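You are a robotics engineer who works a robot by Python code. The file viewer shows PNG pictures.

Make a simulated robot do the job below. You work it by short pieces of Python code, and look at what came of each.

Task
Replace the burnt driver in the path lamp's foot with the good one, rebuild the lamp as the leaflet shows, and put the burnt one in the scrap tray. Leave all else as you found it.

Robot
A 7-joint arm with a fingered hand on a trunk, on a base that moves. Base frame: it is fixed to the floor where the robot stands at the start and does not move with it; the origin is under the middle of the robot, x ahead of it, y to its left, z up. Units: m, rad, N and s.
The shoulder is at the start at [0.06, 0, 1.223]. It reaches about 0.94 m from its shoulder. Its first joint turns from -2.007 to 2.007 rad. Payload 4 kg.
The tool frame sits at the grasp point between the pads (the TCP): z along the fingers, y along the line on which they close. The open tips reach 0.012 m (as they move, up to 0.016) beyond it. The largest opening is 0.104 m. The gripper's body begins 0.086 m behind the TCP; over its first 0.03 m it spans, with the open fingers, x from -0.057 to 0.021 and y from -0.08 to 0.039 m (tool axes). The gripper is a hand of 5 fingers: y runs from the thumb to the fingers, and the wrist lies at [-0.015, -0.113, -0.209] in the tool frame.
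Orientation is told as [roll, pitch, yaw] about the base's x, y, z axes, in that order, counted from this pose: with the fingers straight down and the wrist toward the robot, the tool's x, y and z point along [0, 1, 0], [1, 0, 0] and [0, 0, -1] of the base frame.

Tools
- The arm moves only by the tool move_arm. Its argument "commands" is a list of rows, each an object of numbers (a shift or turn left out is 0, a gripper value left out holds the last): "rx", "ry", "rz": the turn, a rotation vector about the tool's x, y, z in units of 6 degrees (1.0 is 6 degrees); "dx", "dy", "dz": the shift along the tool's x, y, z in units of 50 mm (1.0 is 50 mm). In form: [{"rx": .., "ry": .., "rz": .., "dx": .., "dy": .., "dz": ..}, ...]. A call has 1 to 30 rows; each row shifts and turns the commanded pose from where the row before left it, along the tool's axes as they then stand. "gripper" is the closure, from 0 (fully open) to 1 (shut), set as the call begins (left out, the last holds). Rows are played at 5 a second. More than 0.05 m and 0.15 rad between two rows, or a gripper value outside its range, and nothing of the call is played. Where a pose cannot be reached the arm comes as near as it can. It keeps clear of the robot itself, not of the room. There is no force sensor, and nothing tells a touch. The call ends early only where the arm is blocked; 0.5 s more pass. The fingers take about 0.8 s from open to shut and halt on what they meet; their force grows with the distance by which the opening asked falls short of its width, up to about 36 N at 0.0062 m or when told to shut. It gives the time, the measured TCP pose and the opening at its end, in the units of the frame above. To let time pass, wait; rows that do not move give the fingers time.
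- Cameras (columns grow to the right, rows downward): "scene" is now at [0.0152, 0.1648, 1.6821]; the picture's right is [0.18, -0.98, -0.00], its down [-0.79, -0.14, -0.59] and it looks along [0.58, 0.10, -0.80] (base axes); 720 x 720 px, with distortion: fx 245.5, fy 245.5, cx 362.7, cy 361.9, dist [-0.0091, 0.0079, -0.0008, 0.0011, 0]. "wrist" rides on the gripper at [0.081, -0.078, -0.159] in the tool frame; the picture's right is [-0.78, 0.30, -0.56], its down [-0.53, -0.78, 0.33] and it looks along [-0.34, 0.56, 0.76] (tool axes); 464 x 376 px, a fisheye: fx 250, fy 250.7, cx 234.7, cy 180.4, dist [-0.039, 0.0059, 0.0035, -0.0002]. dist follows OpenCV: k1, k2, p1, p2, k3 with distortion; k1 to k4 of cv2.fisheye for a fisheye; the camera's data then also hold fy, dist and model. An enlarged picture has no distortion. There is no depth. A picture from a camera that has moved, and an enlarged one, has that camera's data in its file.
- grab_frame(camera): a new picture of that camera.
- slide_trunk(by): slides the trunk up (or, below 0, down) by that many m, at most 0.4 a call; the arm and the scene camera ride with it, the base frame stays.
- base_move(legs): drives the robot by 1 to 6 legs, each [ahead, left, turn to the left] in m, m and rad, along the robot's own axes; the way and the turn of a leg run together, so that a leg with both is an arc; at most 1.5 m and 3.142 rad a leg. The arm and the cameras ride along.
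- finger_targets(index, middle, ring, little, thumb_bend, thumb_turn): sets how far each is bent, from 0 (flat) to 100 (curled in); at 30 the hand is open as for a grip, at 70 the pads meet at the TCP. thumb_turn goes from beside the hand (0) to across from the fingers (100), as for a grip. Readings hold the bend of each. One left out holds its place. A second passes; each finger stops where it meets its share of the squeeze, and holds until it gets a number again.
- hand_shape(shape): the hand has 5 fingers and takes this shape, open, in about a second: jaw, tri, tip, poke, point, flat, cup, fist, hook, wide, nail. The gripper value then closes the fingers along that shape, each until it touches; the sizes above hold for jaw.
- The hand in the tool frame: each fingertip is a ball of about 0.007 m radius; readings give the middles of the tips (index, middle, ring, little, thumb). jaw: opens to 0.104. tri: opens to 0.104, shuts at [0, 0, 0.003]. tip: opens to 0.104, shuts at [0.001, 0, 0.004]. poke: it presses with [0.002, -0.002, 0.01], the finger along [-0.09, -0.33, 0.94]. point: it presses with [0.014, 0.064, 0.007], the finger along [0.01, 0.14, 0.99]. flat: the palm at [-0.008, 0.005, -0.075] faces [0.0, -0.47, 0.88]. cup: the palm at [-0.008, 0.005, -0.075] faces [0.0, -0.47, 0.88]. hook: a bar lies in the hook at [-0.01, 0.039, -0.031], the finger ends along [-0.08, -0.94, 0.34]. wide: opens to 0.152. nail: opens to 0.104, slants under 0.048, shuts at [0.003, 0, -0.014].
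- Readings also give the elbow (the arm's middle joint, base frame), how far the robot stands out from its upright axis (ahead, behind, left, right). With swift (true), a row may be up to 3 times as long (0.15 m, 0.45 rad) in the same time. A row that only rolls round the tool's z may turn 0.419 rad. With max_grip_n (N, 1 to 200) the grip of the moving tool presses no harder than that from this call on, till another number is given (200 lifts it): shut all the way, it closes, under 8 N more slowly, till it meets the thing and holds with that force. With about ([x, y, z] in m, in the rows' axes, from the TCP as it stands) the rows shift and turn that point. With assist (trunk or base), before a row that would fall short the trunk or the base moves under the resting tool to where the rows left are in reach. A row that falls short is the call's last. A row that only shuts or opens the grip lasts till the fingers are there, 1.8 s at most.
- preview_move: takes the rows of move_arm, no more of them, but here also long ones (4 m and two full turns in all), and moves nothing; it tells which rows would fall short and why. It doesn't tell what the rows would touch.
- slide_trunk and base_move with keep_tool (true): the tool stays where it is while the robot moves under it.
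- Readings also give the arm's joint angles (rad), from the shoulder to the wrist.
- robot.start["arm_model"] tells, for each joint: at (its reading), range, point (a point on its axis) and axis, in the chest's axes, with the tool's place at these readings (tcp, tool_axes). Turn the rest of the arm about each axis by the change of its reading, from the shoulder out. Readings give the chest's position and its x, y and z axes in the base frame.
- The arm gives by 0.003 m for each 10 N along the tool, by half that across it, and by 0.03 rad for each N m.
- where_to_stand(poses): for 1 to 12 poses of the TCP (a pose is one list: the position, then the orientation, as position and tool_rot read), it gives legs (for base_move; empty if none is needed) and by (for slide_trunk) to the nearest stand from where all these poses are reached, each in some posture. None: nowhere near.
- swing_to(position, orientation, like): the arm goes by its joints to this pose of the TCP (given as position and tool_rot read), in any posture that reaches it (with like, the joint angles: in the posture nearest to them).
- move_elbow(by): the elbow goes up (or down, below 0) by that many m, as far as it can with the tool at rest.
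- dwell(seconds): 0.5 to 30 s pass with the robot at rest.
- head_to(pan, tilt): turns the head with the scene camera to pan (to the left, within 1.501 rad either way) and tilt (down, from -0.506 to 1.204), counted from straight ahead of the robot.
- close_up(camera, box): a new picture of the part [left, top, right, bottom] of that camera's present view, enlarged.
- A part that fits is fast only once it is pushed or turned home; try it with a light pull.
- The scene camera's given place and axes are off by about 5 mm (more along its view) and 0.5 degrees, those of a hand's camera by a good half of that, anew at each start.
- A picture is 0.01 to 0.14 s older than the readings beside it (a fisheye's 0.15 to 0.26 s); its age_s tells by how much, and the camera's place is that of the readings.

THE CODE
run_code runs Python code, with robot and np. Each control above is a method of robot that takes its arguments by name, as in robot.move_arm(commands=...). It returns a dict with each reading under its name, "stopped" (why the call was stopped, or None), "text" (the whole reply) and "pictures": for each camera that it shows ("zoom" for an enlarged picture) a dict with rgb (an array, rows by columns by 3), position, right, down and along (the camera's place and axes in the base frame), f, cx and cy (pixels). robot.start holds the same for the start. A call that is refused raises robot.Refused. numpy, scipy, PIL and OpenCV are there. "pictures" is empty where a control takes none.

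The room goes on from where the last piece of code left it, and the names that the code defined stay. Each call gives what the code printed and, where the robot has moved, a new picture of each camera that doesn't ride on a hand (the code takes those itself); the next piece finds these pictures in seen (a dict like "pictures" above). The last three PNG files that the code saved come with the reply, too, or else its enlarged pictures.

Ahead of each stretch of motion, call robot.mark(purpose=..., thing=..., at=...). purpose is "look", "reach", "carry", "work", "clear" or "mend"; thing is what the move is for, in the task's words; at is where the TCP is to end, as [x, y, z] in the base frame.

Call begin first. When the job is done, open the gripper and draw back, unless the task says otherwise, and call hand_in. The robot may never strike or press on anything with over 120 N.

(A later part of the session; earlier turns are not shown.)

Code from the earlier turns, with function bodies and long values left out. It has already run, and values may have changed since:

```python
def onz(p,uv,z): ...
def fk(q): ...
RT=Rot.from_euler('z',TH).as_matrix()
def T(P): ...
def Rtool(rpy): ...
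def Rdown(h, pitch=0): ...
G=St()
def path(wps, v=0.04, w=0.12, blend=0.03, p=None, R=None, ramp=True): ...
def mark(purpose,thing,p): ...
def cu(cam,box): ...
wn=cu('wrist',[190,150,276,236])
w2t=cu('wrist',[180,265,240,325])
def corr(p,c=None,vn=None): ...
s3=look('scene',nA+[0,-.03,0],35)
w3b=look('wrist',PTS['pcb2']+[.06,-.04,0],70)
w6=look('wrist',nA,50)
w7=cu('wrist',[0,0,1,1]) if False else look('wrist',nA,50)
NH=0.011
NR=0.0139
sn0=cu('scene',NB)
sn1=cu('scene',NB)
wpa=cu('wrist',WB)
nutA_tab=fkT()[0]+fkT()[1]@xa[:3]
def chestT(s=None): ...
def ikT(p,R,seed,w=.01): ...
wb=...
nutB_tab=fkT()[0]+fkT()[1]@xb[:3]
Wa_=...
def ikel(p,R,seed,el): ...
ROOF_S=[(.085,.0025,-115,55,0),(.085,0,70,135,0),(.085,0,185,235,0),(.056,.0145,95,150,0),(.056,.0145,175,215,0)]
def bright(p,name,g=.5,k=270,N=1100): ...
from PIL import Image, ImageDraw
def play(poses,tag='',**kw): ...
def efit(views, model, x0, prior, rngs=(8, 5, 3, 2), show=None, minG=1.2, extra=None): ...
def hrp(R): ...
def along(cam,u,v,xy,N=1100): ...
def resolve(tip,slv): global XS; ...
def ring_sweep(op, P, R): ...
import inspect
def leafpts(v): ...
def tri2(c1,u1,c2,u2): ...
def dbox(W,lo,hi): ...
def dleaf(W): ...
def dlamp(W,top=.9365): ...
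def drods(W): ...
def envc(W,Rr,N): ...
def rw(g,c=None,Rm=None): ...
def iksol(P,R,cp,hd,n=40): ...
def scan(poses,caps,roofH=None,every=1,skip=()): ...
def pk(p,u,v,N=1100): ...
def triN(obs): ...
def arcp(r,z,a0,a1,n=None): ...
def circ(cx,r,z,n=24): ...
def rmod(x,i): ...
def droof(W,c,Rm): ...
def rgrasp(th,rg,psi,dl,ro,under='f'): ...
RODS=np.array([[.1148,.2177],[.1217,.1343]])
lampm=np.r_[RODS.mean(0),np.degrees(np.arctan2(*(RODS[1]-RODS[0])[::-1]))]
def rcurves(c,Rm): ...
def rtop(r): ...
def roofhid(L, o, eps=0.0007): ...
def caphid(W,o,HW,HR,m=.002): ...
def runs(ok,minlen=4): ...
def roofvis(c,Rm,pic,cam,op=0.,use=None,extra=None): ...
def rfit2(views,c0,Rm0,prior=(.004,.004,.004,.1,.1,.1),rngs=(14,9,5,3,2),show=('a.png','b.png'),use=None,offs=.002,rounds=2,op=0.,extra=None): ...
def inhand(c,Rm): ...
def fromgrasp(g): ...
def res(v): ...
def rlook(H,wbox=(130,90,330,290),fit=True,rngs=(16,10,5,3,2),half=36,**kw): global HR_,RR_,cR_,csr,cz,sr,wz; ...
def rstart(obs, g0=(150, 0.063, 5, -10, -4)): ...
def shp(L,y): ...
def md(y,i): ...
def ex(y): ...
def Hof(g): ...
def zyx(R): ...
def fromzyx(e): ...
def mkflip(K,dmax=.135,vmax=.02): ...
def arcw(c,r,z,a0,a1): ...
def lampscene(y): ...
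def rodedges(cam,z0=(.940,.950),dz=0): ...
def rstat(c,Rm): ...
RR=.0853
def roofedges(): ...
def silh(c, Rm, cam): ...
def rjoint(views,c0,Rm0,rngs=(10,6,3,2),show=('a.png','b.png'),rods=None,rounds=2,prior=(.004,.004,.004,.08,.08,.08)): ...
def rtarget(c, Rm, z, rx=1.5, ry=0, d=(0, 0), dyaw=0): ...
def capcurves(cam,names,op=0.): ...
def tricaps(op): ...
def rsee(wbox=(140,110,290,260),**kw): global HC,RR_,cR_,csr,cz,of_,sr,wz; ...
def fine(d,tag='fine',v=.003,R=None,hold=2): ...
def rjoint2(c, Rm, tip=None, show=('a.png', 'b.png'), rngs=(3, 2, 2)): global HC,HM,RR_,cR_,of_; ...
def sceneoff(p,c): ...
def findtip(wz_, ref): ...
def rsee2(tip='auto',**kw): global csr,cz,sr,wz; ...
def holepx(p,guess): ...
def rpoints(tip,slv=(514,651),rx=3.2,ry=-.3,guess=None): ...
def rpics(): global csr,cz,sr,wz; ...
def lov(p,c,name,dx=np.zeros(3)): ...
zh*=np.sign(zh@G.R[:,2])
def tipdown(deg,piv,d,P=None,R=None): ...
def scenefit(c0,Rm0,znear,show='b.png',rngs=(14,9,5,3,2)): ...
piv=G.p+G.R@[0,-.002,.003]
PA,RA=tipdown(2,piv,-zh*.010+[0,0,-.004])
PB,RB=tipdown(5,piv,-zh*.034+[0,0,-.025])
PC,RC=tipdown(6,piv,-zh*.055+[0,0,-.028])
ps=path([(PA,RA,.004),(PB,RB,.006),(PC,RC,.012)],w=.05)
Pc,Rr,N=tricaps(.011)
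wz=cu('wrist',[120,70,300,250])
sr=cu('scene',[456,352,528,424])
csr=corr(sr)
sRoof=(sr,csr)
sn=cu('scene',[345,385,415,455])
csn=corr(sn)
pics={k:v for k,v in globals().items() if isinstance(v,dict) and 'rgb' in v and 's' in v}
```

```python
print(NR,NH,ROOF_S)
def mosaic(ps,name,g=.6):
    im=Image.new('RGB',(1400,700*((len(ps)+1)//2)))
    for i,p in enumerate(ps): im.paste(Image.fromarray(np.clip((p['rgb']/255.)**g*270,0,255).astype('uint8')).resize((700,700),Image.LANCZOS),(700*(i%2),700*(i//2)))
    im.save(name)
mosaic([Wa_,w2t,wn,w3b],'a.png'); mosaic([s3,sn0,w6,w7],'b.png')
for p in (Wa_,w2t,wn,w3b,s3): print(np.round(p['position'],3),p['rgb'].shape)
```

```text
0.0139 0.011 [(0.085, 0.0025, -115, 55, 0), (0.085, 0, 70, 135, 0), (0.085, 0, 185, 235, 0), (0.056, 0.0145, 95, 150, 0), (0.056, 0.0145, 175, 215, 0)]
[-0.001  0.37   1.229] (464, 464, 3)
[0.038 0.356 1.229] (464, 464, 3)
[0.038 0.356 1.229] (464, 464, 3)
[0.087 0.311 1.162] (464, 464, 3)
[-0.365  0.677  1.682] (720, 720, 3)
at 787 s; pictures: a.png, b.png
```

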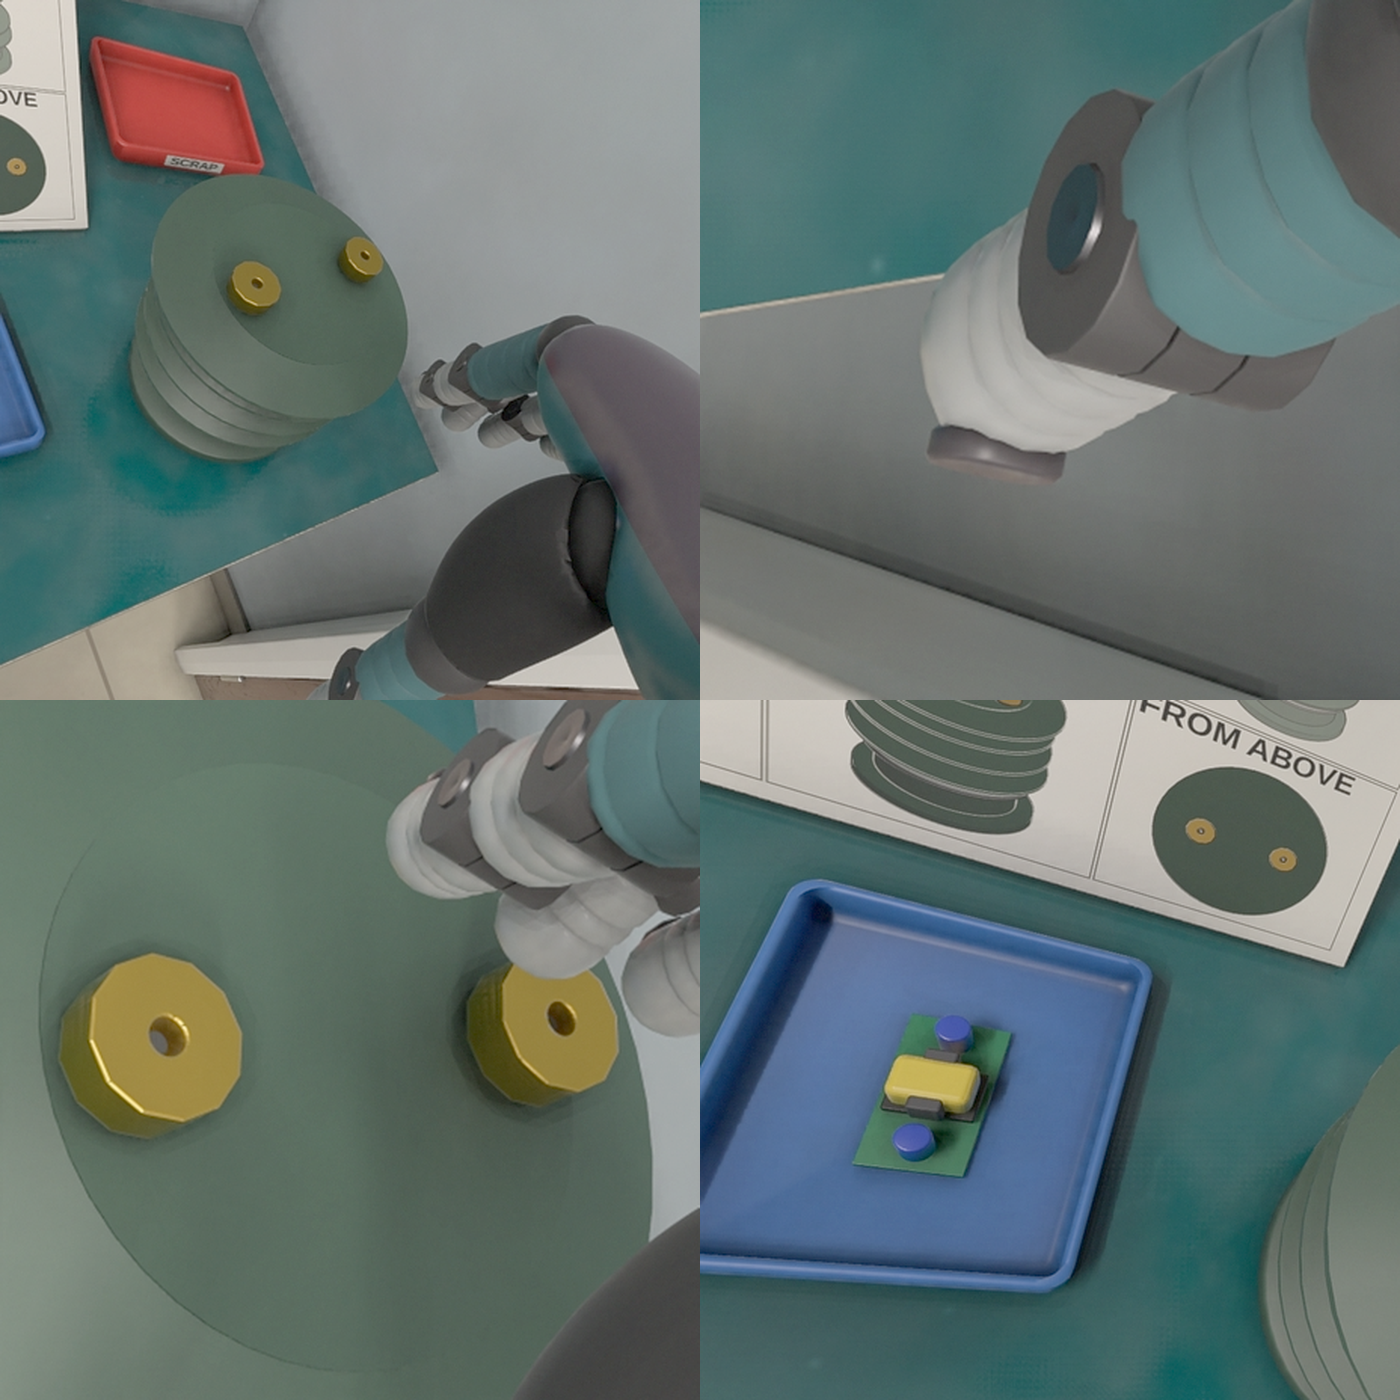

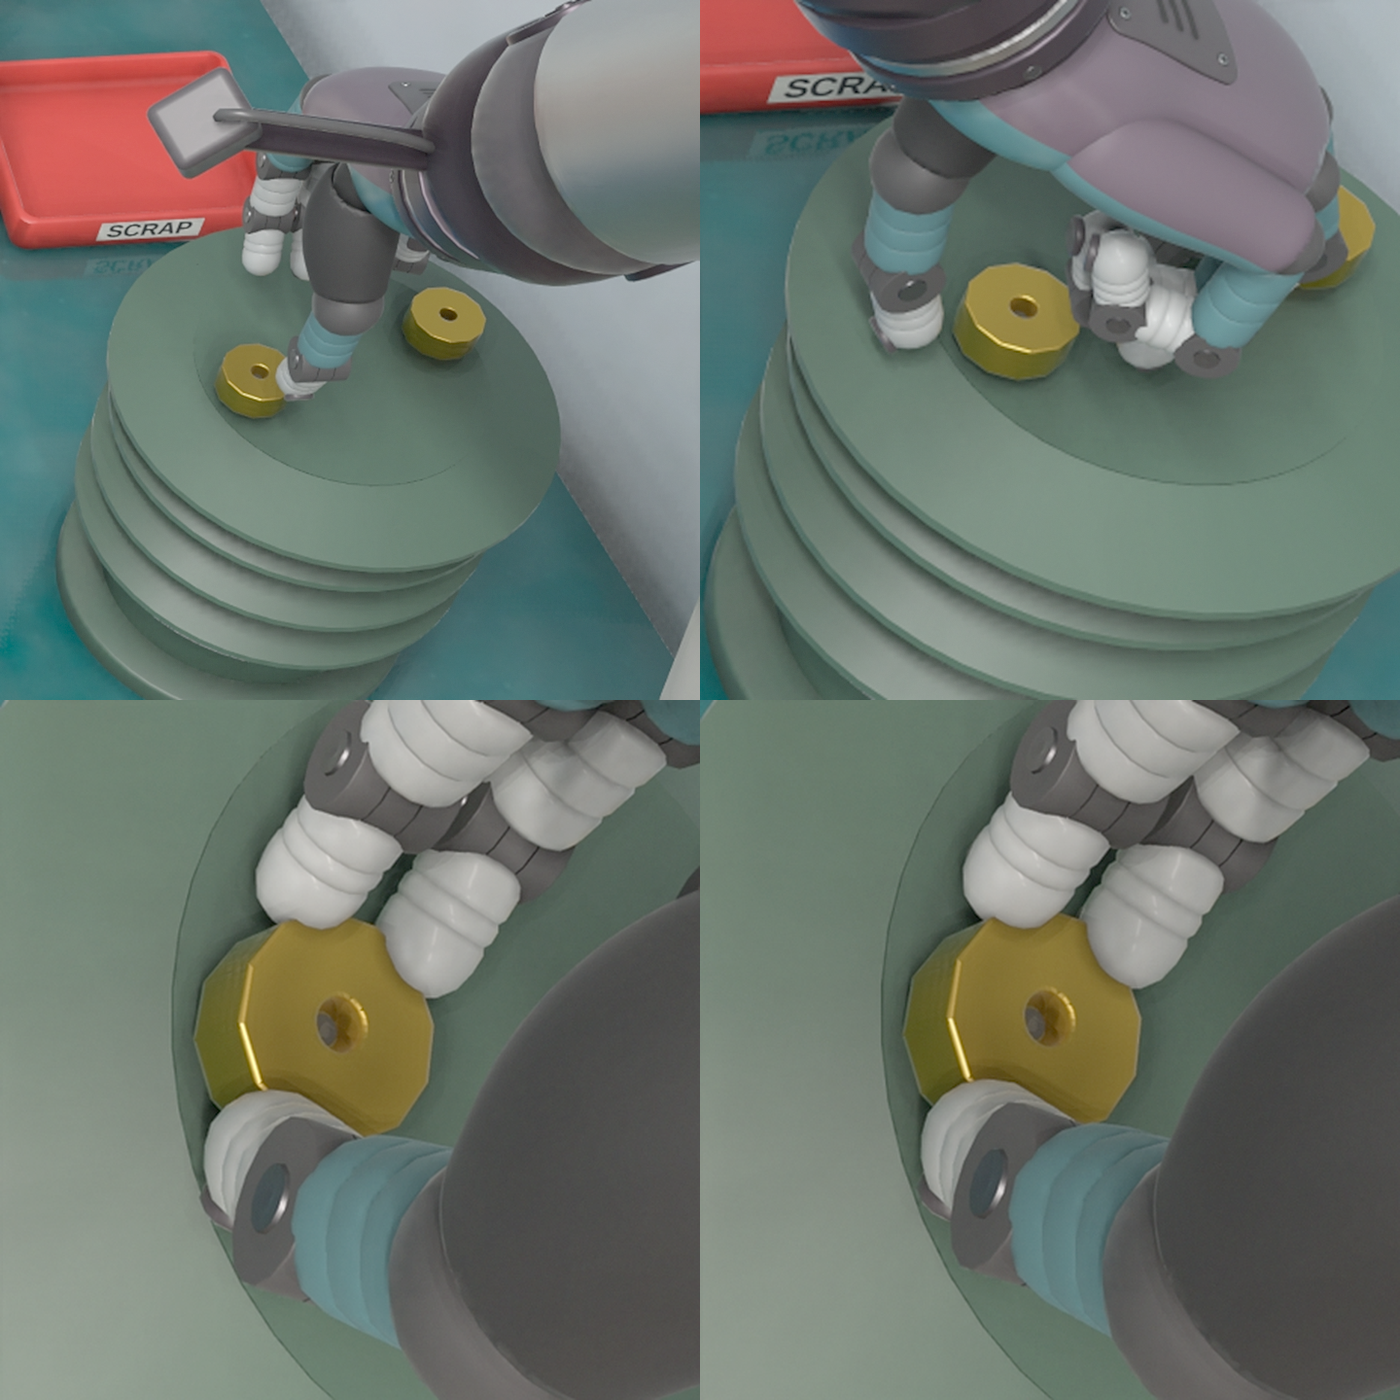

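```python
def stackfit(p,c,xy,show,a0=110,a1=185):
    def md(y,i):
        L=[arcw(y[:2],RR,y[2],a0-20,a1+40),arcw(y[:2],RR,y[2]+.003,a0-20,a1+50),arcw(y[:2],.055,y[2]+.0134,a0,a1+15),arcw(y[:2],RR,y[2]+.003,45,80)]
        for k in range(3): L+=[arcw(y[:2],.0798,y[3+k],a0+10,a1),arcw(y[:2],.0798,y[3+k]+.003,a0+10,a1)]
        return L
    def ex(y): return np.repeat((y[5]-.8595)*3e3,30)
    y,stt=efit([(p,c)],md,np.r_[xy,.939,.9163,.888,.8595],[.003,.003,.002,.002,.002,.002],rngs=(4,3,2,2),show=[show],extra=ex); print(y.round(4),stt); return y
y1=stackfit(*sRoof,[.1186,.1755],'a.png')
c3=corr(s3); y0=stackfit(s3,c3,[.1345,.1695],'b.png')
k=1100/700
for u,v in ((259.5,371.5),(448,314)):
    for z in (.9647,.967,.97): P=onz(c3,pk(s3,u*k,v*k),z); print(z,P.round(4),(P[:2]-y0[:2]).round(4))
```

```text
[0.1194 0.1745 0.9368 0.9145 0.8869 0.8595] (256, 0.27)
[0.1356 0.1696 0.9396 0.9162 0.8882 0.8595] (210, 0.42)
0.9647 [0.1354 0.206  0.9647] [-0.0002  0.0364]
0.967 [0.1338 0.2075 0.967 ] [-0.0018  0.0379]
0.97 [0.1317 0.2095 0.97  ] [-0.0039  0.0398]
0.9647 [0.1464 0.1226 0.9647] [ 0.0108 -0.047 ]
0.967 [0.1448 0.1244 0.967 ] [ 0.0091 -0.0453]
0.97 [0.1426 0.1266 0.97  ] [ 0.007 -0.043]
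at 787 s; pictures: a.png, b.png
```

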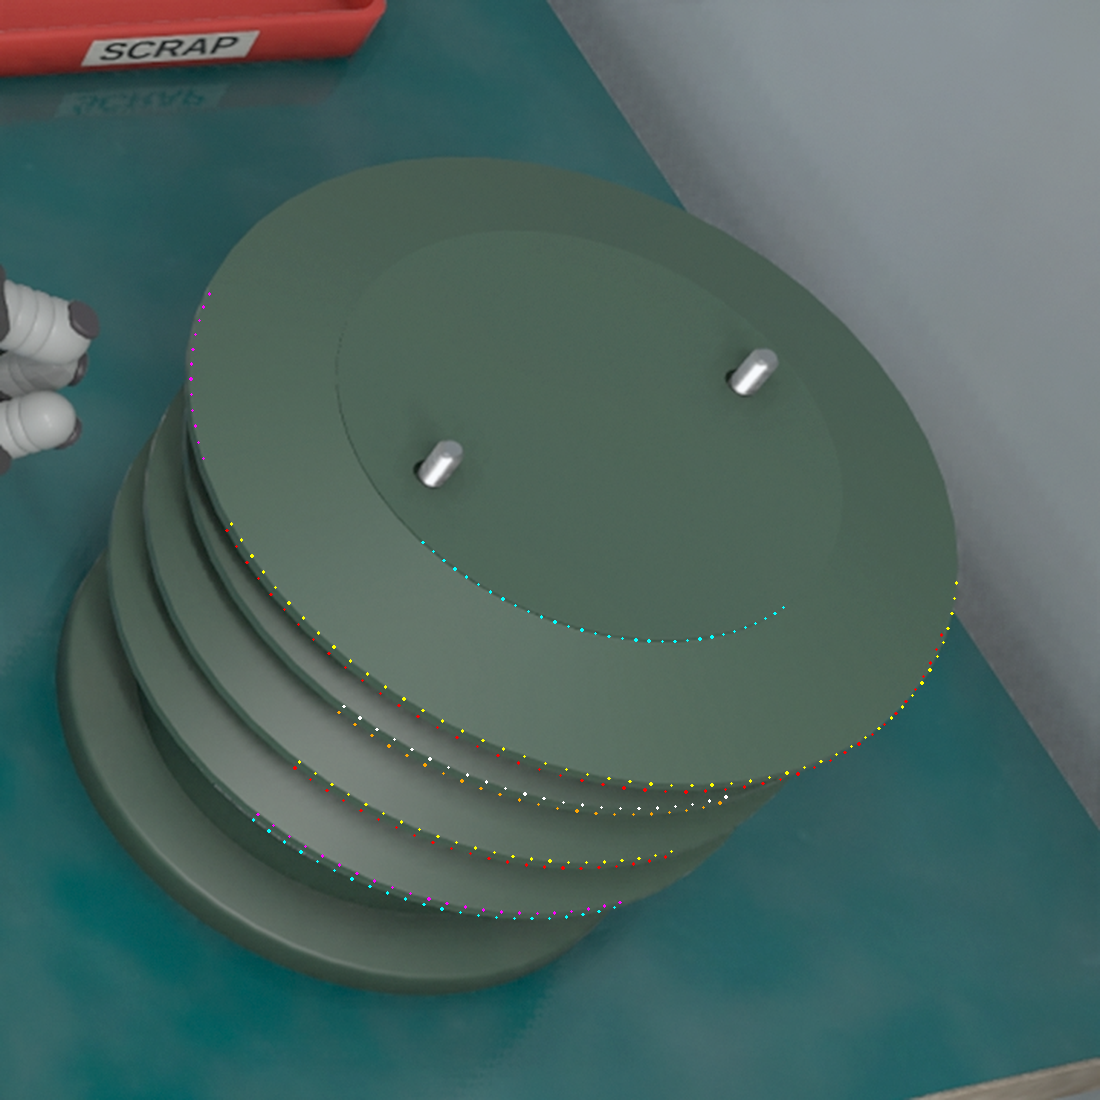

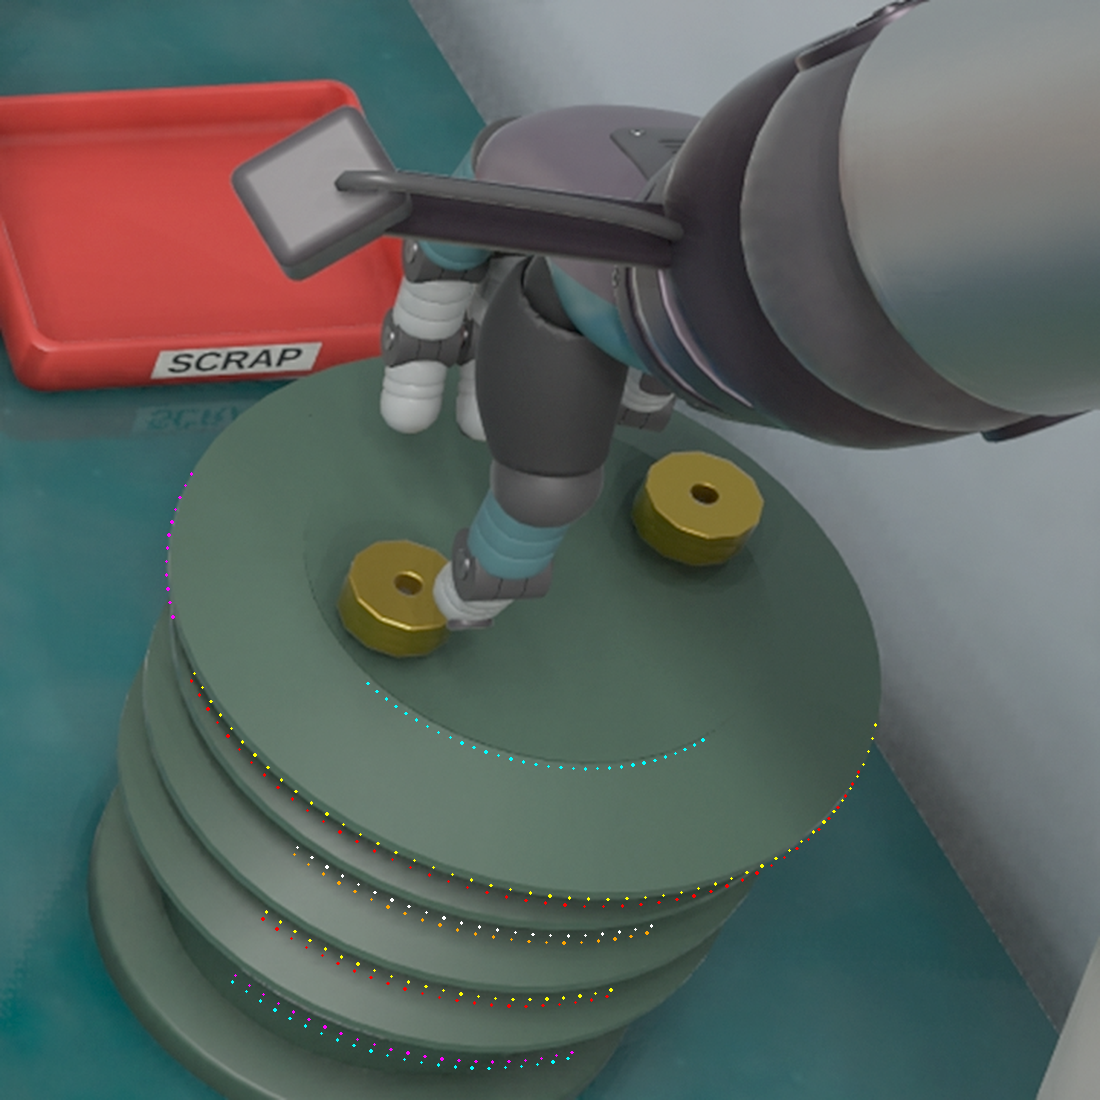

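```python
y0=stackfit(s3,c3,[.1395,.1665],'b.png')
for u,v in ((259.5,371.5),(448,314)):
    for z in (.9647,.967,.97): P=onz(c3,pk(s3,u*k,v*k),z); print(z,P.round(4),(P[:2]-y0[:2]).round(4))
# the two nuts in the first wrist close-up, against the roof's top circle
cwn=corr(wn); bright(wn,'a.png',.6,270)
tA=triN([(c3,pk(s3,259.5*k,371.5*k),1),(cwn,pk(wn,168*k,335.5*k),1),(corr(Wa_),pk(Wa_,257.5*k,283*k),1)]); tB=triN([(c3,pk(s3,448*k,314*k),1),(cwn,pk(wn,562*k,319*k),1),(corr(Wa_),pk(Wa_,364.5*k,256*k),1)]); print(tA,tB)
```

```text
[0.1392 0.1658 0.936  0.9151 0.8874 0.8595] (258, 0.26)
0.9647 [0.1354 0.206  0.9647] [-0.0038  0.0403]
0.967 [0.1338 0.2075 0.967 ] [-0.0054  0.0418]
0.97 [0.1317 0.2095 0.97  ] [-0.0074  0.0437]
0.9647 [0.1464 0.1226 0.9647] [ 0.0072 -0.0432]
0.967 [0.1448 0.1244 0.967 ] [ 0.0056 -0.0414]
0.97 [0.1426 0.1266 0.97  ] [ 0.0035 -0.0391]
(array([0.1317, 0.2091, 0.9708]), [0.8, 0.5, 0.8]) (array([0.1413, 0.1284, 0.9728]), [0.5, 0.4, 0.7])
at 787 s; pictures: b.png, a.png
```

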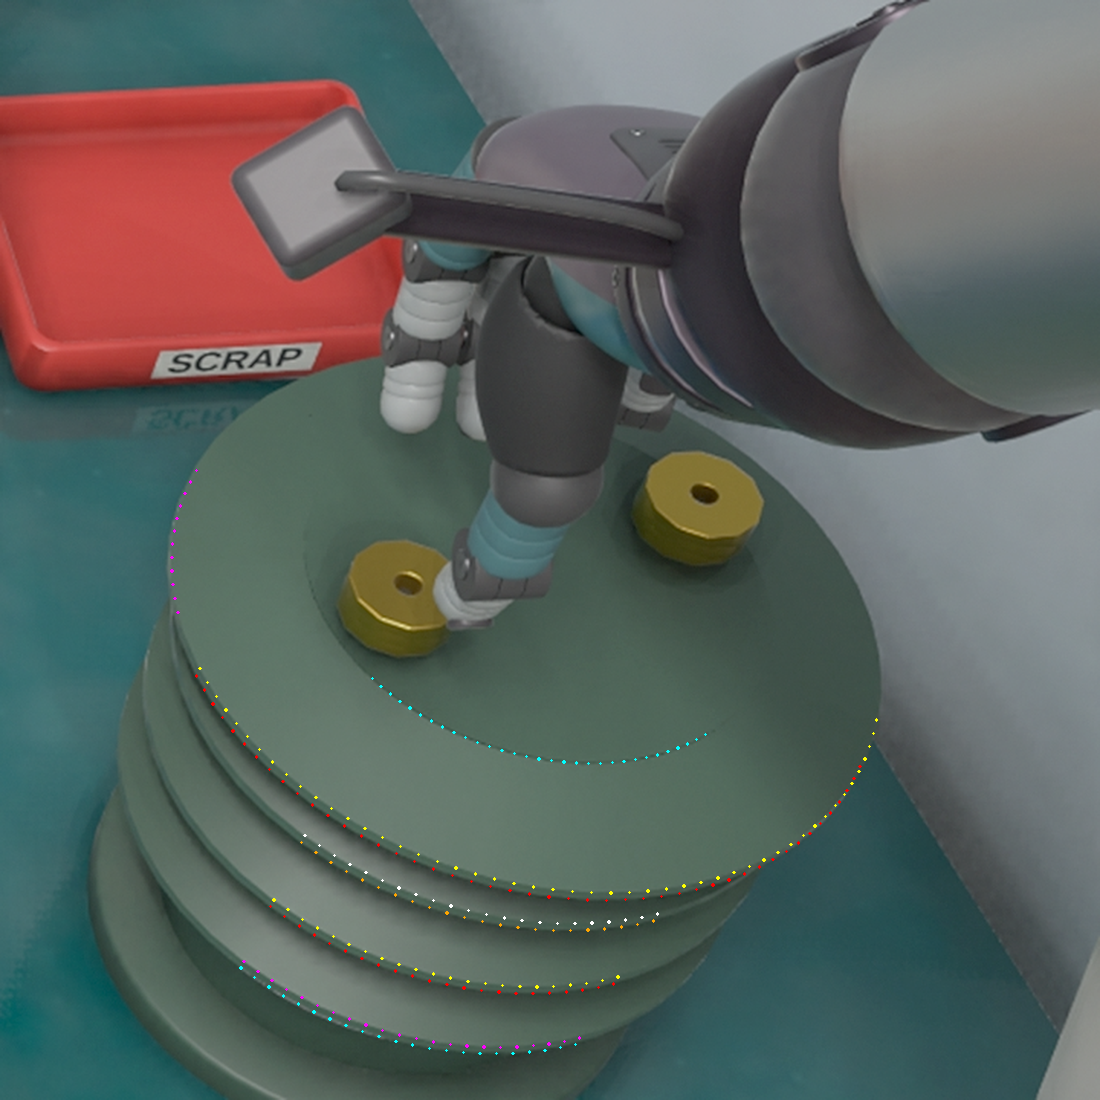

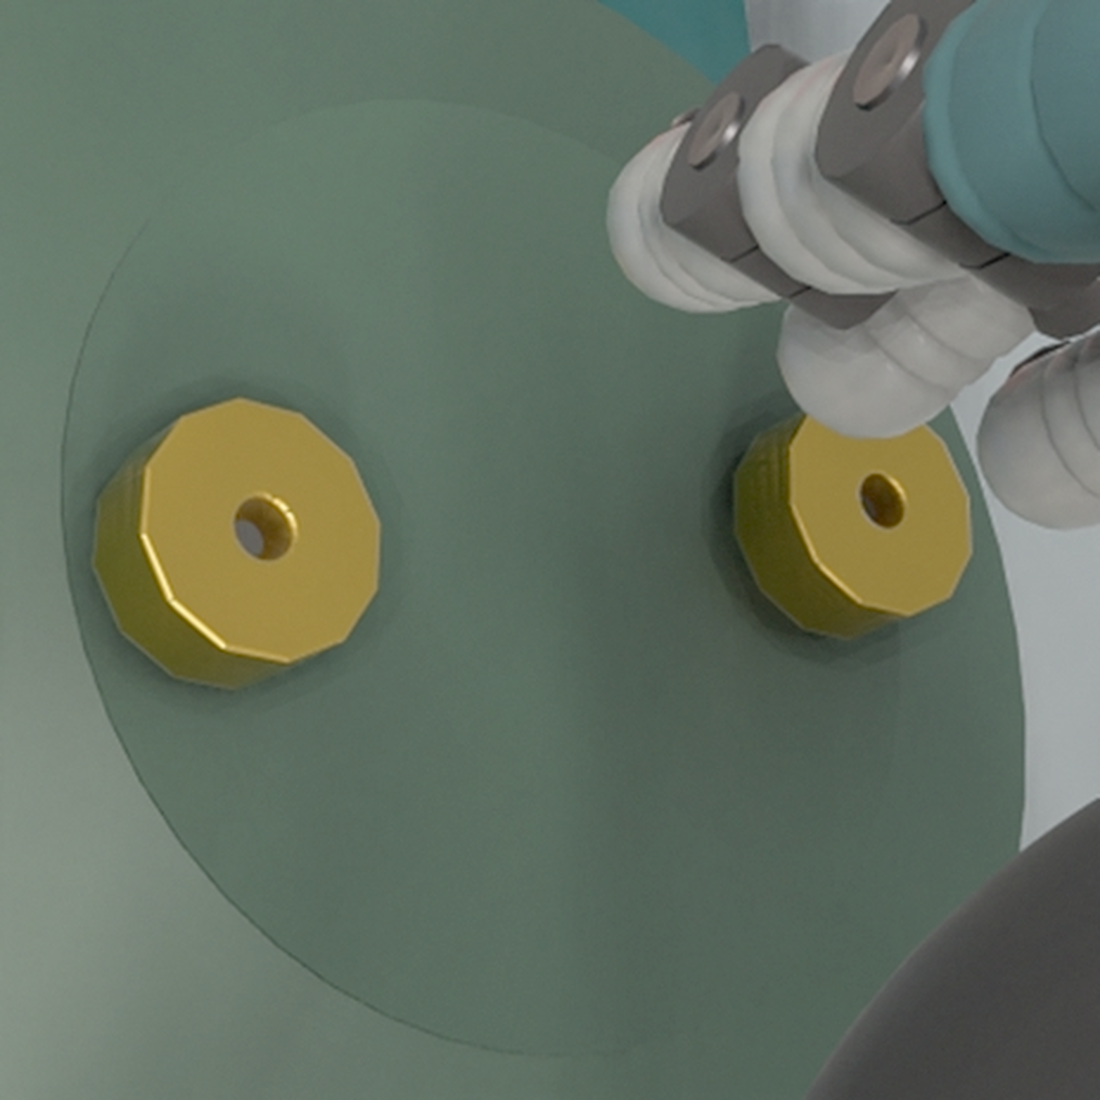

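```python
def armclear(q):
    t,R,J=fk(q); t=G.cR@t+chestT(); R=G.cR@R; J=J@G.cR.T+chestT(); Pc,Rr,N=CAPS; W=Pc@R.T+t
    return min((W[:,1]-Rr).min(),J[3][1]-.06,J[5][1]-.05)+.025
CAPS=tricaps(.042)
def sweep(c,h0,h1,q,z=.97,step=10,show=3):
    hs=np.arange(h0,h1+np.sign(h1-h0)*.1,step*np.sign(h1-h0)); worst=0
    for i,h in enumerate(hs):
        q1,e=ikT(np.r_[c,z],Rdown(h),q); dq=np.abs(q1-q).max() if i else 0; q=q1; worst=max(worst,dq)
        if i%show==0 or i==len(hs)-1 or e>2e-3: print('  h',h,q.round(2),round(e,3),'dq',round(dq,2),'elb',(G.cR@fk(q)[2][3]+chestT()).round(2),'wall',round(armclear(q),3))
    return q
for nm,c in (('A',RODS[0]),('B',RODS[1])):
    for seed in ([0,1.,0,1.4,.6,.8,-1.7],[-.3,1.,-.4,1.4,1.2,.8,-2.]):
        print(nm,seed); q=sweep(c,50,-200,np.array(seed),show=4)
```

```text
A [0, 1.0, 0, 1.4, 0.6, 0.8, -1.7]
  h 50.0 [ 0.59  0.96  0.04  1.38  0.68  1.09 -2.24] 0.0 dq 0 elb [-0.1   0.32  1.42] wall 0.096
  h 10.0 [ 0.62  0.81  0.06  1.7   1.08  0.62 -2.05] 0.0 dq 0.13 elb [-0.12  0.34  1.46] wall 0.158
  h -30.0 [ 0.4   0.72 -0.06  1.92  2.07  0.25 -2.31] 0.0 dq 0.36 elb [-0.09  0.4   1.49] wall 0.175
  h -70.0 [-0.22  0.82 -0.59  1.92  2.8   0.02 -2.06] 0.0 dq 0.12 elb [-0.    0.52  1.46] wall 0.186
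  h -110.0 [-0.33  0.93 -0.63  1.71  2.86 -0.55 -1.44] 0.0 dq 0.15 elb [0.02 0.54 1.43] wall 0.197
  h -150.0 [-0.09  0.99 -0.37  1.39  2.86 -1.13 -0.92] 0.0 dq 0.14 elb [0.02 0.47 1.41] wall 0.187
  h -190.0 [ 0.25  1.1   0.02  1.09  2.86 -1.55 -0.35] 0.0 dq 0.15 elb [-0.01  0.38  1.38] wall 0.117
  h -200.0 [ 0.33  1.13  0.13  1.03  2.86 -1.62 -0.19] 0.0 dq 0.16 elb [-0.02  0.35  1.37] wall 0.106
A [-0.3, 1.0, -0.4, 1.4, 1.2, 0.8, -2.0]
  h 50.0 [ 0.28  1.02 -0.47  1.38  1.08  1.3  -2.42] 0.0 dq 0 elb [-0.02  0.38  1.41] wall 0.096
  h 10.0 [ 0.22  0.88 -0.48  1.7   1.45  0.91 -2.18] 0.0 dq 0.1 elb [-0.03  0.41  1.45] wall 0.158
  h -30.0 [ 0.06  0.79 -0.49  1.92  1.97  0.48 -2.02] 0.0 dq 0.15 elb [-0.03  0.45  1.47] wall 0.175
  h -70.0 [-0.23  0.83 -0.6   1.92  2.48  0.02 -1.73] 0.0 dq 0.13 elb [-0.    0.52  1.46] wall 0.186
  h -110.0 [-0.3   0.92 -0.59  1.71  2.8  -0.56 -1.39] 0.0 dq 0.15 elb [0.02 0.54 1.44] wall 0.197
  h -150.0 [-0.09  0.99 -0.37  1.39  2.86 -1.13 -0.92] 0.0 dq 0.14 elb [0.02 0.47 1.41] wall 0.187
  h -190.0 [ 0.25  1.1   0.02  1.09  2.86 -1.55 -0.35] 0.0 dq 0.15 elb [-0.01  0.38  1.38] wall 0.117
  h -200.0 [ 0.33  1.13  0.13  1.03  2.86 -1.62 -0.19] 0.0 dq 0.16 elb [-0.02  0.35  1.37] wall 0.106
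B [0, 1.0, 0, 1.4, 0.6, 0.8, -1.7]
  h 50.0 [ 0.64  1.13  0.01  1.01  0.63  1.29 -2.17] 0.0 dq 0 elb [-0.09  0.29  1.37] wall 0.013
  h 10.0 [ 0.65  0.95 -0.    1.4   0.94  0.78 -1.9 ] 0.0 dq 0.13 elb [-0.11  0.31  1.43] wall 0.075
  h -30.0 [ 0.61  0.83  0.06  1.67  1.34  0.22 -1.71] 0.0 dq 0.15 elb [-0.12  0.34  1.46] wall 0.092
  h -70.0 [ 0.17  0.84 -0.3   1.7   2.11 -0.1  -1.61] 0.0 dq 0.12 elb [-0.04  0.42  1.46] wall 0.103
  h -110.0 [ 0.09  0.93 -0.27  1.5   2.45 -0.67 -1.31] 0.0 dq 0.14 elb [-0.01  0.43  1.43] wall 0.113
  h -150.0 [ 0.12  1.09 -0.26  1.13  2.76 -1.22 -1.  ] 0.0 dq 0.13 elb [0.01 0.41 1.38] wall 0.103
  h -190.0 [ 0.32  1.28 -0.04  0.71  2.86 -1.71 -0.51] 0.0 dq 0.14 elb [-0.    0.34  1.32] wall 0.033
  h -200.0 [ 0.37  1.33  0.05  0.62  2.86 -1.8  -0.36] 0.0 dq 0.15 elb [-0.01  0.33  1.31] wall 0.023
B [-0.3, 1.0, -0.4, 1.4, 1.2, 0.8, -2.0]
  h 50.0 [ 0.41  1.18 -0.47  1.01  1.05  1.45 -2.31] 0.0 dq 0 elb [-0.03  0.33  1.35] wall 0.013
  h 10.0 [ 0.34  1.02 -0.5   1.4   1.35  1.03 -2.04] 0.0 dq 0.11 elb [-0.03  0.36  1.41] wall 0.075
  h -30.0 [ 0.19  0.91 -0.52  1.67  1.69  0.55 -1.76] 0.0 dq 0.12 elb [-0.03  0.41  1.44] wall 0.092
  h -70.0 [ 0.24  0.83 -0.21  1.7   1.89 -0.15 -1.43] 0.0 dq 0.27 elb [-0.05  0.41  1.46] wall 0.103
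  h -110.0 [ 0.19  0.91 -0.12  1.5   2.3  -0.72 -1.22] 0.0 dq 0.14 elb [-0.03  0.41  1.44] wall 0.113
  h -150.0 [ 0.2   1.08 -0.11  1.13  2.62 -1.25 -0.93] 0.0 dq 0.13 elb [-0.    0.39  1.39] wall 0.103
  h -190.0 [ 0.32  1.28 -0.04  0.71  2.86 -1.71 -0.51] 0.0 dq 0.13 elb [-0.    0.34  1.32] wall 0.033
  h -200.0 [ 0.37  1.33  0.05  0.62  2.86 -1.8  -0.36] 0.0 dq 0.15 elb [-0.01  0.33  1.31] wall 0.023
at 787 s; pictures: none, as the robot has not moved
```

```python
for nm,c in (('A',RODS[0]),('B',RODS[1])):
    for el in ([0,.62,1.33],[0,.68,1.25]):
        q,e,E=ikel(np.r_[c,.97],Rdown(-70),np.array([-.6,1.2,-1.,1.8,.2,.5,0]),np.array(el)); print(nm,el,q.round(2),round(e,4),E.round(2))
        q1=sweep(c,-70,50,q,show=4); q2=sweep(c,50,-200,q1,show=4); q3=sweep(c,-200,50,q2,show=25)
```

```text
A [0, 0.62, 1.33] [-0.59  1.2  -1.14  1.92  1.78  0.49 -0.69] 0.0 [0.06 0.62 1.35]
  h -70.0 [-0.59  1.2  -1.14  1.92  1.78  0.49 -0.69] 0.0 dq 0 elb [0.06 0.62 1.35] wall 0.186
  h -30.0 [-0.42  1.27 -1.21  1.92  2.12  1.05 -1.61] 0.0 dq 0.17 elb [0.08 0.57 1.33] wall 0.175
  h 10.0 [-0.21  1.31 -1.2   1.7   1.94  1.48 -2.11] 0.0 dq 0.11 elb [0.08 0.5  1.31] wall 0.158
  h 50.0 [-0.08  1.39 -1.22  1.38  1.7   1.79 -2.51] 0.0 dq 0.1 elb [0.07 0.45 1.28] wall 0.096
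  h 50.0 [-0.08  1.39 -1.22  1.38  1.7   1.79 -2.51] 0.0 dq 0 elb [0.07 0.45 1.28] wall 0.096
  h 10.0 [-0.21  1.31 -1.2   1.7   1.94  1.48 -2.11] 0.0 dq 0.1 elb [0.08 0.5  1.31] wall 0.158
  h -30.0 [-0.42  1.26 -1.2   1.92  2.11  1.04 -1.61] 0.0 dq 0.14 elb [0.08 0.57 1.33] wall 0.175
  h -70.0 [-0.6   1.22 -1.16  1.92  1.79  0.51 -0.68] 0.0 dq 0.34 elb [0.06 0.63 1.34] wall 0.186
  h -110.0 [-0.71  1.56 -1.44  1.71  1.18  0.9   0.7 ] 0.0 dq 0.26 elb [0.07 0.67 1.23] wall 0.197
  h -150.0 [-0.55  1.64 -1.53  1.39  1.    1.42  1.46] 0.0 dq 0.17 elb [0.09 0.62 1.2 ] wall 0.187
  h -190.0 [-0.31  1.62 -1.51  1.09  1.04  1.84  2.09] 0.0 dq 0.16 elb [0.09 0.53 1.21] wall 0.117
  h -200.0 [-0.26  1.61 -1.49  1.04  1.08  1.92  2.26] 0.0 dq 0.16 elb [0.09 0.51 1.21] wall 0.106
  h -200.0 [-0.26  1.61 -1.49  1.04  1.08  1.92  2.26] 0.0 dq 0 elb [0.09 0.51 1.21] wall 0.106
  h 50.0 [-0.12  1.56 -1.44  1.38  1.93  1.96 -2.47] 0.0 dq 0.11 elb [0.08 0.47 1.22] wall 0.096
A [0, 0.68, 1.25] [-0.68  1.5  -1.39  1.92  1.89  0.79 -0.55] 0.0 [0.08 0.66 1.25]
  h -70.0 [-0.68  1.5  -1.39  1.92  1.89  0.79 -0.55] 0.0 dq 0 elb [0.08 0.66 1.25] wall 0.186
  h -30.0 [-0.5   1.54 -1.42  1.92  2.24  1.28 -1.43] 0.0 dq 0.18 elb [0.09 0.6  1.23] wall 0.175
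  h 10.0 [-0.27  1.58 -1.45  1.7   2.18  1.72 -1.98] 0.0 dq 0.12 elb [0.09 0.52 1.22] wall 0.158
  h 50.0 [-0.12  1.61 -1.49  1.38  2.    2.01 -2.45] 0.0 dq 0.13 elb [0.08 0.47 1.21] wall 0.096
  h 50.0 [-0.12  1.61 -1.49  1.38  2.    2.01 -2.45] 0.0 dq 0 elb [0.08 0.47 1.21] wall 0.096
  h 10.0 [-0.27  1.54 -1.42  1.7   2.15  1.69 -2.  ] 0.0 dq 0.11 elb [0.09 0.52 1.23] wall 0.158
  h -30.0 [-0.49  1.5  -1.39  1.92  2.22  1.24 -1.46] 0.0 dq 0.15 elb [0.09 0.6  1.25] wall 0.175
  h -70.0 [-0.68  1.48 -1.37  1.92  1.89  0.78 -0.56] 0.0 dq 0.29 elb [0.08 0.66 1.25] wall 0.186
  h -110.0 [-0.72  1.67 -1.54  1.71  1.3   1.01  0.66] 0.0 dq 0.25 elb [0.07 0.67 1.19] wall 0.197
  h -150.0 [-0.55  1.72 -1.62  1.39  1.09  1.49  1.42] 0.0 dq 0.17 elb [0.08 0.62 1.17] wall 0.187
  h -190.0 [-0.31  1.67 -1.59  1.09  1.11  1.89  2.07] 0.0 dq 0.16 elb [0.09 0.53 1.19] wall 0.117
  h -200.0 [-0.26  1.65 -1.57  1.04  1.15  1.96  2.24] 0.0 dq 0.17 elb [0.09 0.51 1.19] wall 0.106
  h -200.0 [-0.26  1.65 -1.57  1.04  1.15  1.96  2.24] 0.0 dq 0 elb [0.09 0.51 1.19] wall 0.106
  h 50.0 [-0.12  1.61 -1.49  1.38  2.    2.01 -2.45] 0.0 dq 0.15 elb [0.08 0.47 1.21] wall 0.096
B [0, 0.62, 1.33] [-0.37  1.27 -1.16  1.7   1.73  0.57 -0.67] 0.0 [0.08 0.55 1.32]
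  h -70.0 [-0.37  1.27 -1.16  1.7   1.73  0.57 -0.67] 0.0 dq 0 elb [0.08 0.55 1.32] wall 0.103
  h -30.0 [-0.18  1.28 -1.16  1.67  2.02  1.03 -1.57] 0.0 dq 0.16 elb [0.07 0.49 1.32] wall 0.092
  h 10.0 [ 0.03  1.33 -1.14  1.4   1.86  1.45 -2.03] 0.0 dq 0.1 elb [0.05 0.42 1.31] wall 0.075
  h 50.0 [ 0.18  1.43 -1.15  1.01  1.66  1.78 -2.39] 0.0 dq 0.1 elb [0.04 0.37 1.27] wall 0.013
  h 50.0 [ 0.18  1.43 -1.15  1.01  1.66  1.78 -2.39] 0.0 dq 0 elb [0.04 0.37 1.27] wall 0.013
  h 10.0 [ 0.02  1.33 -1.14  1.4   1.86  1.45 -2.03] 0.0 dq 0.09 elb [0.05 0.42 1.31] wall 0.075
  h -30.0 [-0.18  1.28 -1.16  1.67  2.02  1.03 -1.57] 0.0 dq 0.14 elb [0.07 0.49 1.32] wall 0.092
  h -70.0 [-0.38  1.3  -1.19  1.7   1.75  0.6  -0.66] 0.0 dq 0.32 elb [0.08 0.56 1.32] wall 0.103
  h -110.0 [-0.47  1.59 -1.47  1.5   1.21  0.92  0.65] 0.0 dq 0.26 elb [0.09 0.59 1.21] wall 0.113
  h -150.0 [-0.31  1.67 -1.59  1.13  1.03  1.45  1.45] 0.0 dq 0.18 elb [0.09 0.53 1.19] wall 0.103
  h -190.0 [-0.03  1.63 -1.55  0.72  1.07  1.9   2.17] 0.0 dq 0.19 elb [0.07 0.44 1.2 ] wall 0.033
  h -200.0 [ 0.05  1.62 -1.52  0.62  1.12  1.98  2.36] 0.0 dq 0.19 elb [0.06 0.41 1.2 ] wall 0.023
  h -200.0 [ 0.05  1.62 -1.52  0.62  1.12  1.98  2.36] 0.0 dq 0 elb [0.06 0.41 1.2 ] wall 0.023
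  h 50.0 [ 0.14  1.54 -1.36  1.01  1.88  1.89 -2.36] 0.0 dq 0.1 elb [0.04 0.38 1.23] wall 0.013
B [0, 0.68, 1.25] [-0.45  1.53 -1.41  1.7   1.89  0.83 -0.57] 0.0001 [0.09 0.58 1.24]
  h -70.0 [-0.45  1.53 -1.41  1.7   1.89  0.83 -0.57] 0.0 dq 0 elb [0.09 0.58 1.24] wall 0.103
  h -30.0 [-0.26  1.53 -1.41  1.67  2.2   1.26 -1.42] 0.0 dq 0.17 elb [0.09 0.52 1.24] wall 0.092
  h 10.0 [-0.04  1.56 -1.43  1.4   2.14  1.67 -1.93] 0.0 dq 0.11 elb [0.07 0.44 1.23] wall 0.075
  h 50.0 [ 0.13  1.61 -1.5   1.01  2.02  1.96 -2.33] 0.0 dq 0.1 elb [0.05 0.39 1.21] wall 0.013
  h 50.0 [ 0.13  1.61 -1.5   1.01  2.02  1.96 -2.33] 0.0 dq 0 elb [0.05 0.39 1.21] wall 0.013
  h 10.0 [-0.04  1.56 -1.43  1.4   2.14  1.67 -1.93] 0.0 dq 0.1 elb [0.07 0.44 1.23] wall 0.075
  h -30.0 [-0.26  1.53 -1.41  1.67  2.19  1.25 -1.42] 0.0 dq 0.15 elb [0.09 0.52 1.24] wall 0.092
  h -70.0 [-0.45  1.55 -1.43  1.7   1.9   0.85 -0.56] 0.0 dq 0.27 elb [0.09 0.58 1.23] wall 0.103
  h -110.0 [-0.48  1.71 -1.6   1.5   1.36  1.04  0.61] 0.0 dq 0.26 elb [0.09 0.59 1.17] wall 0.113
  h -150.0 [-0.3   1.74 -1.7   1.13  1.14  1.51  1.42] 0.0 dq 0.18 elb [0.09 0.53 1.16] wall 0.103
  h -190.0 [-0.03  1.67 -1.65  0.72  1.17  1.94  2.15] 0.0 dq 0.19 elb [0.07 0.44 1.19] wall 0.033
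  h -200.0 [ 0.05  1.65 -1.6   0.62  1.2   2.01  2.35] 0.0 dq 0.2 elb [0.06 0.41 1.2 ] wall 0.023
  h -200.0 [ 0.05  1.65 -1.6   0.62  1.2   2.01  2.35] 0.0 dq 0 elb [0.06 0.41 1.2 ] wall 0.023
  h 50.0 [ 0.13  1.67 -1.6   1.01  2.13  2.01 -2.3 ] 0.0 dq 0.11 elb [0.05 0.39 1.19] wall 0.013
at 787 s; pictures: none, as the robot has not moved
```

```python
NA=onz(csn,pk(sn,834,652),.815); NB=onz(csn,pk(sn,216,347),.815); print(NA,NB,nutA_tab,nutB_tab)
def swingscan(qa,qb,caps,n=21,pr=True):
    Pc,Rr,N=caps; worst={}
    for a in np.linspace(0,1,n):
        t,R,J=fk(qa+(qb-qa)*a); t=G.cR@t+chestT(); R=G.cR@R; J=J@G.cR.T+chestT()
        fa=np.linspace(J[3],J[5],12); W=np.vstack([Pc@R.T+t,fa]); e=envc(W,np.r_[Rr,np.full(12,.05)],np.r_[N,['fore']*12])
        if pr and round(a*(n-1))%4==0: print('  ',round(a,1),t.round(3),'wr',J[5].round(2),'el',J[3].round(2))
        for k,v in e.items():
            if k not in worst or v[0]<worst[k][0]: worst[k]=(float(v[0]),str(v[1]),round(a,2))
    print('  ',{k:v for k,v in worst.items() if v[0]<80})
_dl=dlamp
def dlamp(W):
    r=np.linalg.norm(W[:,:2]-lampm[:2],axis=1); Q=np.c_[r,W[:,2]]; poly=np.array([[.0855,.803],[.0855,.942],[.055,.9527],[0,.9527]]); d=np.full(len(W),9.)
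    for a,b in zip(poly[:-1],poly[1:]):
        t=np.clip((Q-a)@(b-a)/((b-a)@(b-a)),0,1); d=np.minimum(d,np.linalg.norm(Q-a-t[:,None]*(b-a),axis=1))
    return np.where((r<.0855)&(W[:,2]<np.interp(r,[0,.055,.0855],[.9527,.9527,.942])),-d,d)
qn=np.array(G.s['joint angles'])
for h in (0,-30,-60):
  for el in ([-.05,.72,1.35],[-.05,.78,1.25]):
    q,e,E=ikel(np.r_[NA[:2],.91],Rdown(h),np.array([-.9,1.,-.8,2.25,1.8,.6,-1.]),np.array(el)); print(h,q.round(2),round(e,4),E.round(2)); swingscan(qn,q,tricaps(.013),pr=(h==-30))
```

```text
[0.078  0.5265 0.815 ] [0.1866 0.6528 0.815 ] [0.0749 0.5279 0.8143] [0.1838 0.6534 0.8151]
0 [-1.04  1.13 -0.83  2.41  2.6   1.01 -2.21] 0.0 [-0.01  0.75  1.37]
   {'table': (29.2, 'mtip', np.float64(0.55)), 'leaf': (48.1, 'fore', np.float64(0.0)), 'spares': (13.2, 'mtip', np.float64(0.55)), 'lamp': (20.0, 'itip', np.float64(0.05)), 'rods': (68.9, 'itip', np.float64(0.05))}
0 [-1.27  1.44 -1.05  2.41  2.58  1.22 -1.84] 0.0 [-0.04  0.83  1.27]
   {'table': (12.5, 'mtip', np.float64(0.55)), 'leaf': (48.1, 'fore', np.float64(0.0)), 'spares': (-3.5, 'mtip', np.float64(0.55)), 'lamp': (20.4, 'itip', np.float64(0.05)), 'rods': (69.0, 'itip', np.float64(0.0))}
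-30 [-1.28  1.11 -0.82  2.4   2.86  0.57 -1.78] 0.0001 [-0.06  0.8   1.38]
   0.0 [0.167 0.285 0.937] wr [0.28 0.48 1.01] el [0.09 0.59 1.28]
   0.2 [0.192 0.307 0.907] wr [0.23 0.52 1.01] el [0.07 0.64 1.3 ]
   0.4 [0.203 0.36  0.877] wr [0.17 0.54 1.03] el [0.05 0.69 1.32]
   0.6 [0.184 0.43  0.866] wr [0.11 0.56 1.05] el [0.02 0.74 1.34]
   0.8 [0.136 0.492 0.878] wr [0.04 0.57 1.08] el [-0.02  0.78  1.36]
   1.0 [0.078 0.527 0.91 ] wr [-0.03  0.57  1.12] el [-0.06  0.8   1.38]
   {'table': (45.4, 'mtip', np.float64(0.55)), 'leaf': (48.1, 'fore', np.float64(0.0)), 'spares': (29.4, 'mtip', np.float64(0.55)), 'lamp': (21.1, 'mtip', np.float64(0.0)), 'rods': (69.0, 'itip', np.float64(0.0))}
-30 [-1.45  1.31 -0.98  2.4   2.63  0.67 -1.38] 0.0001 [-0.09  0.85  1.31]
   0.0 [0.167 0.285 0.937] wr [0.28 0.48 1.01] el [0.09 0.59 1.28]
   0.2 [0.196 0.304 0.907] wr [0.23 0.52 1.  ] el [0.07 0.66 1.29]
   0.4 [0.21  0.352 0.879] wr [0.17 0.55 1.01] el [0.05 0.72 1.29]
   0.6 [0.192 0.418 0.867] wr [0.1  0.56 1.04] el [0.01 0.77 1.3 ]
   0.8 [0.142 0.481 0.878] wr [0.04 0.57 1.08] el [-0.04  0.82  1.31]
   1.0 [0.078 0.527 0.91 ] wr [-0.03  0.57  1.12] el [-0.09  0.85  1.31]
   {'table': (41.4, 'palm', np.float64(0.25)), 'leaf': (48.1, 'fore', np.float64(0.0)), 'spares': (25.4, 'palm', np.float64(0.25)), 'lamp': (21.1, 'mtip', np.float64(0.0)), 'rods': (69.0, 'itip', np.float64(0.0))}
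-60 [-1.36  1.05 -0.78  2.28  2.86  0.05 -1.3 ] 0.0001 [-0.09  0.81  1.4 ]
   {'table': (63.9, 'palm', np.float64(0.2)), 'leaf': (48.1, 'fore', np.float64(0.0)), 'spares': (47.9, 'palm', np.float64(0.2)), 'lamp': (21.1, 'mtip', np.float64(0.0)), 'rods': (69.0, 'itip', np.float64(0.0))}
-60 [-1.53  1.24 -0.97  2.28  1.8   0.26 -0.12] 0.0001 [-0.12  0.86  1.34]
   {'table': (72.3, 'palm', np.float64(0.2)), 'leaf': (48.1, 'fore', np.float64(0.0)), 'spares': (56.3, 'palm', np.float64(0.2)), 'lamp': (21.1, 'mtip', np.float64(0.0)), 'rods': (69.0, 'itip', np.float64(0.0))}
at 787 s; pictures: none, as the robot has not moved
```

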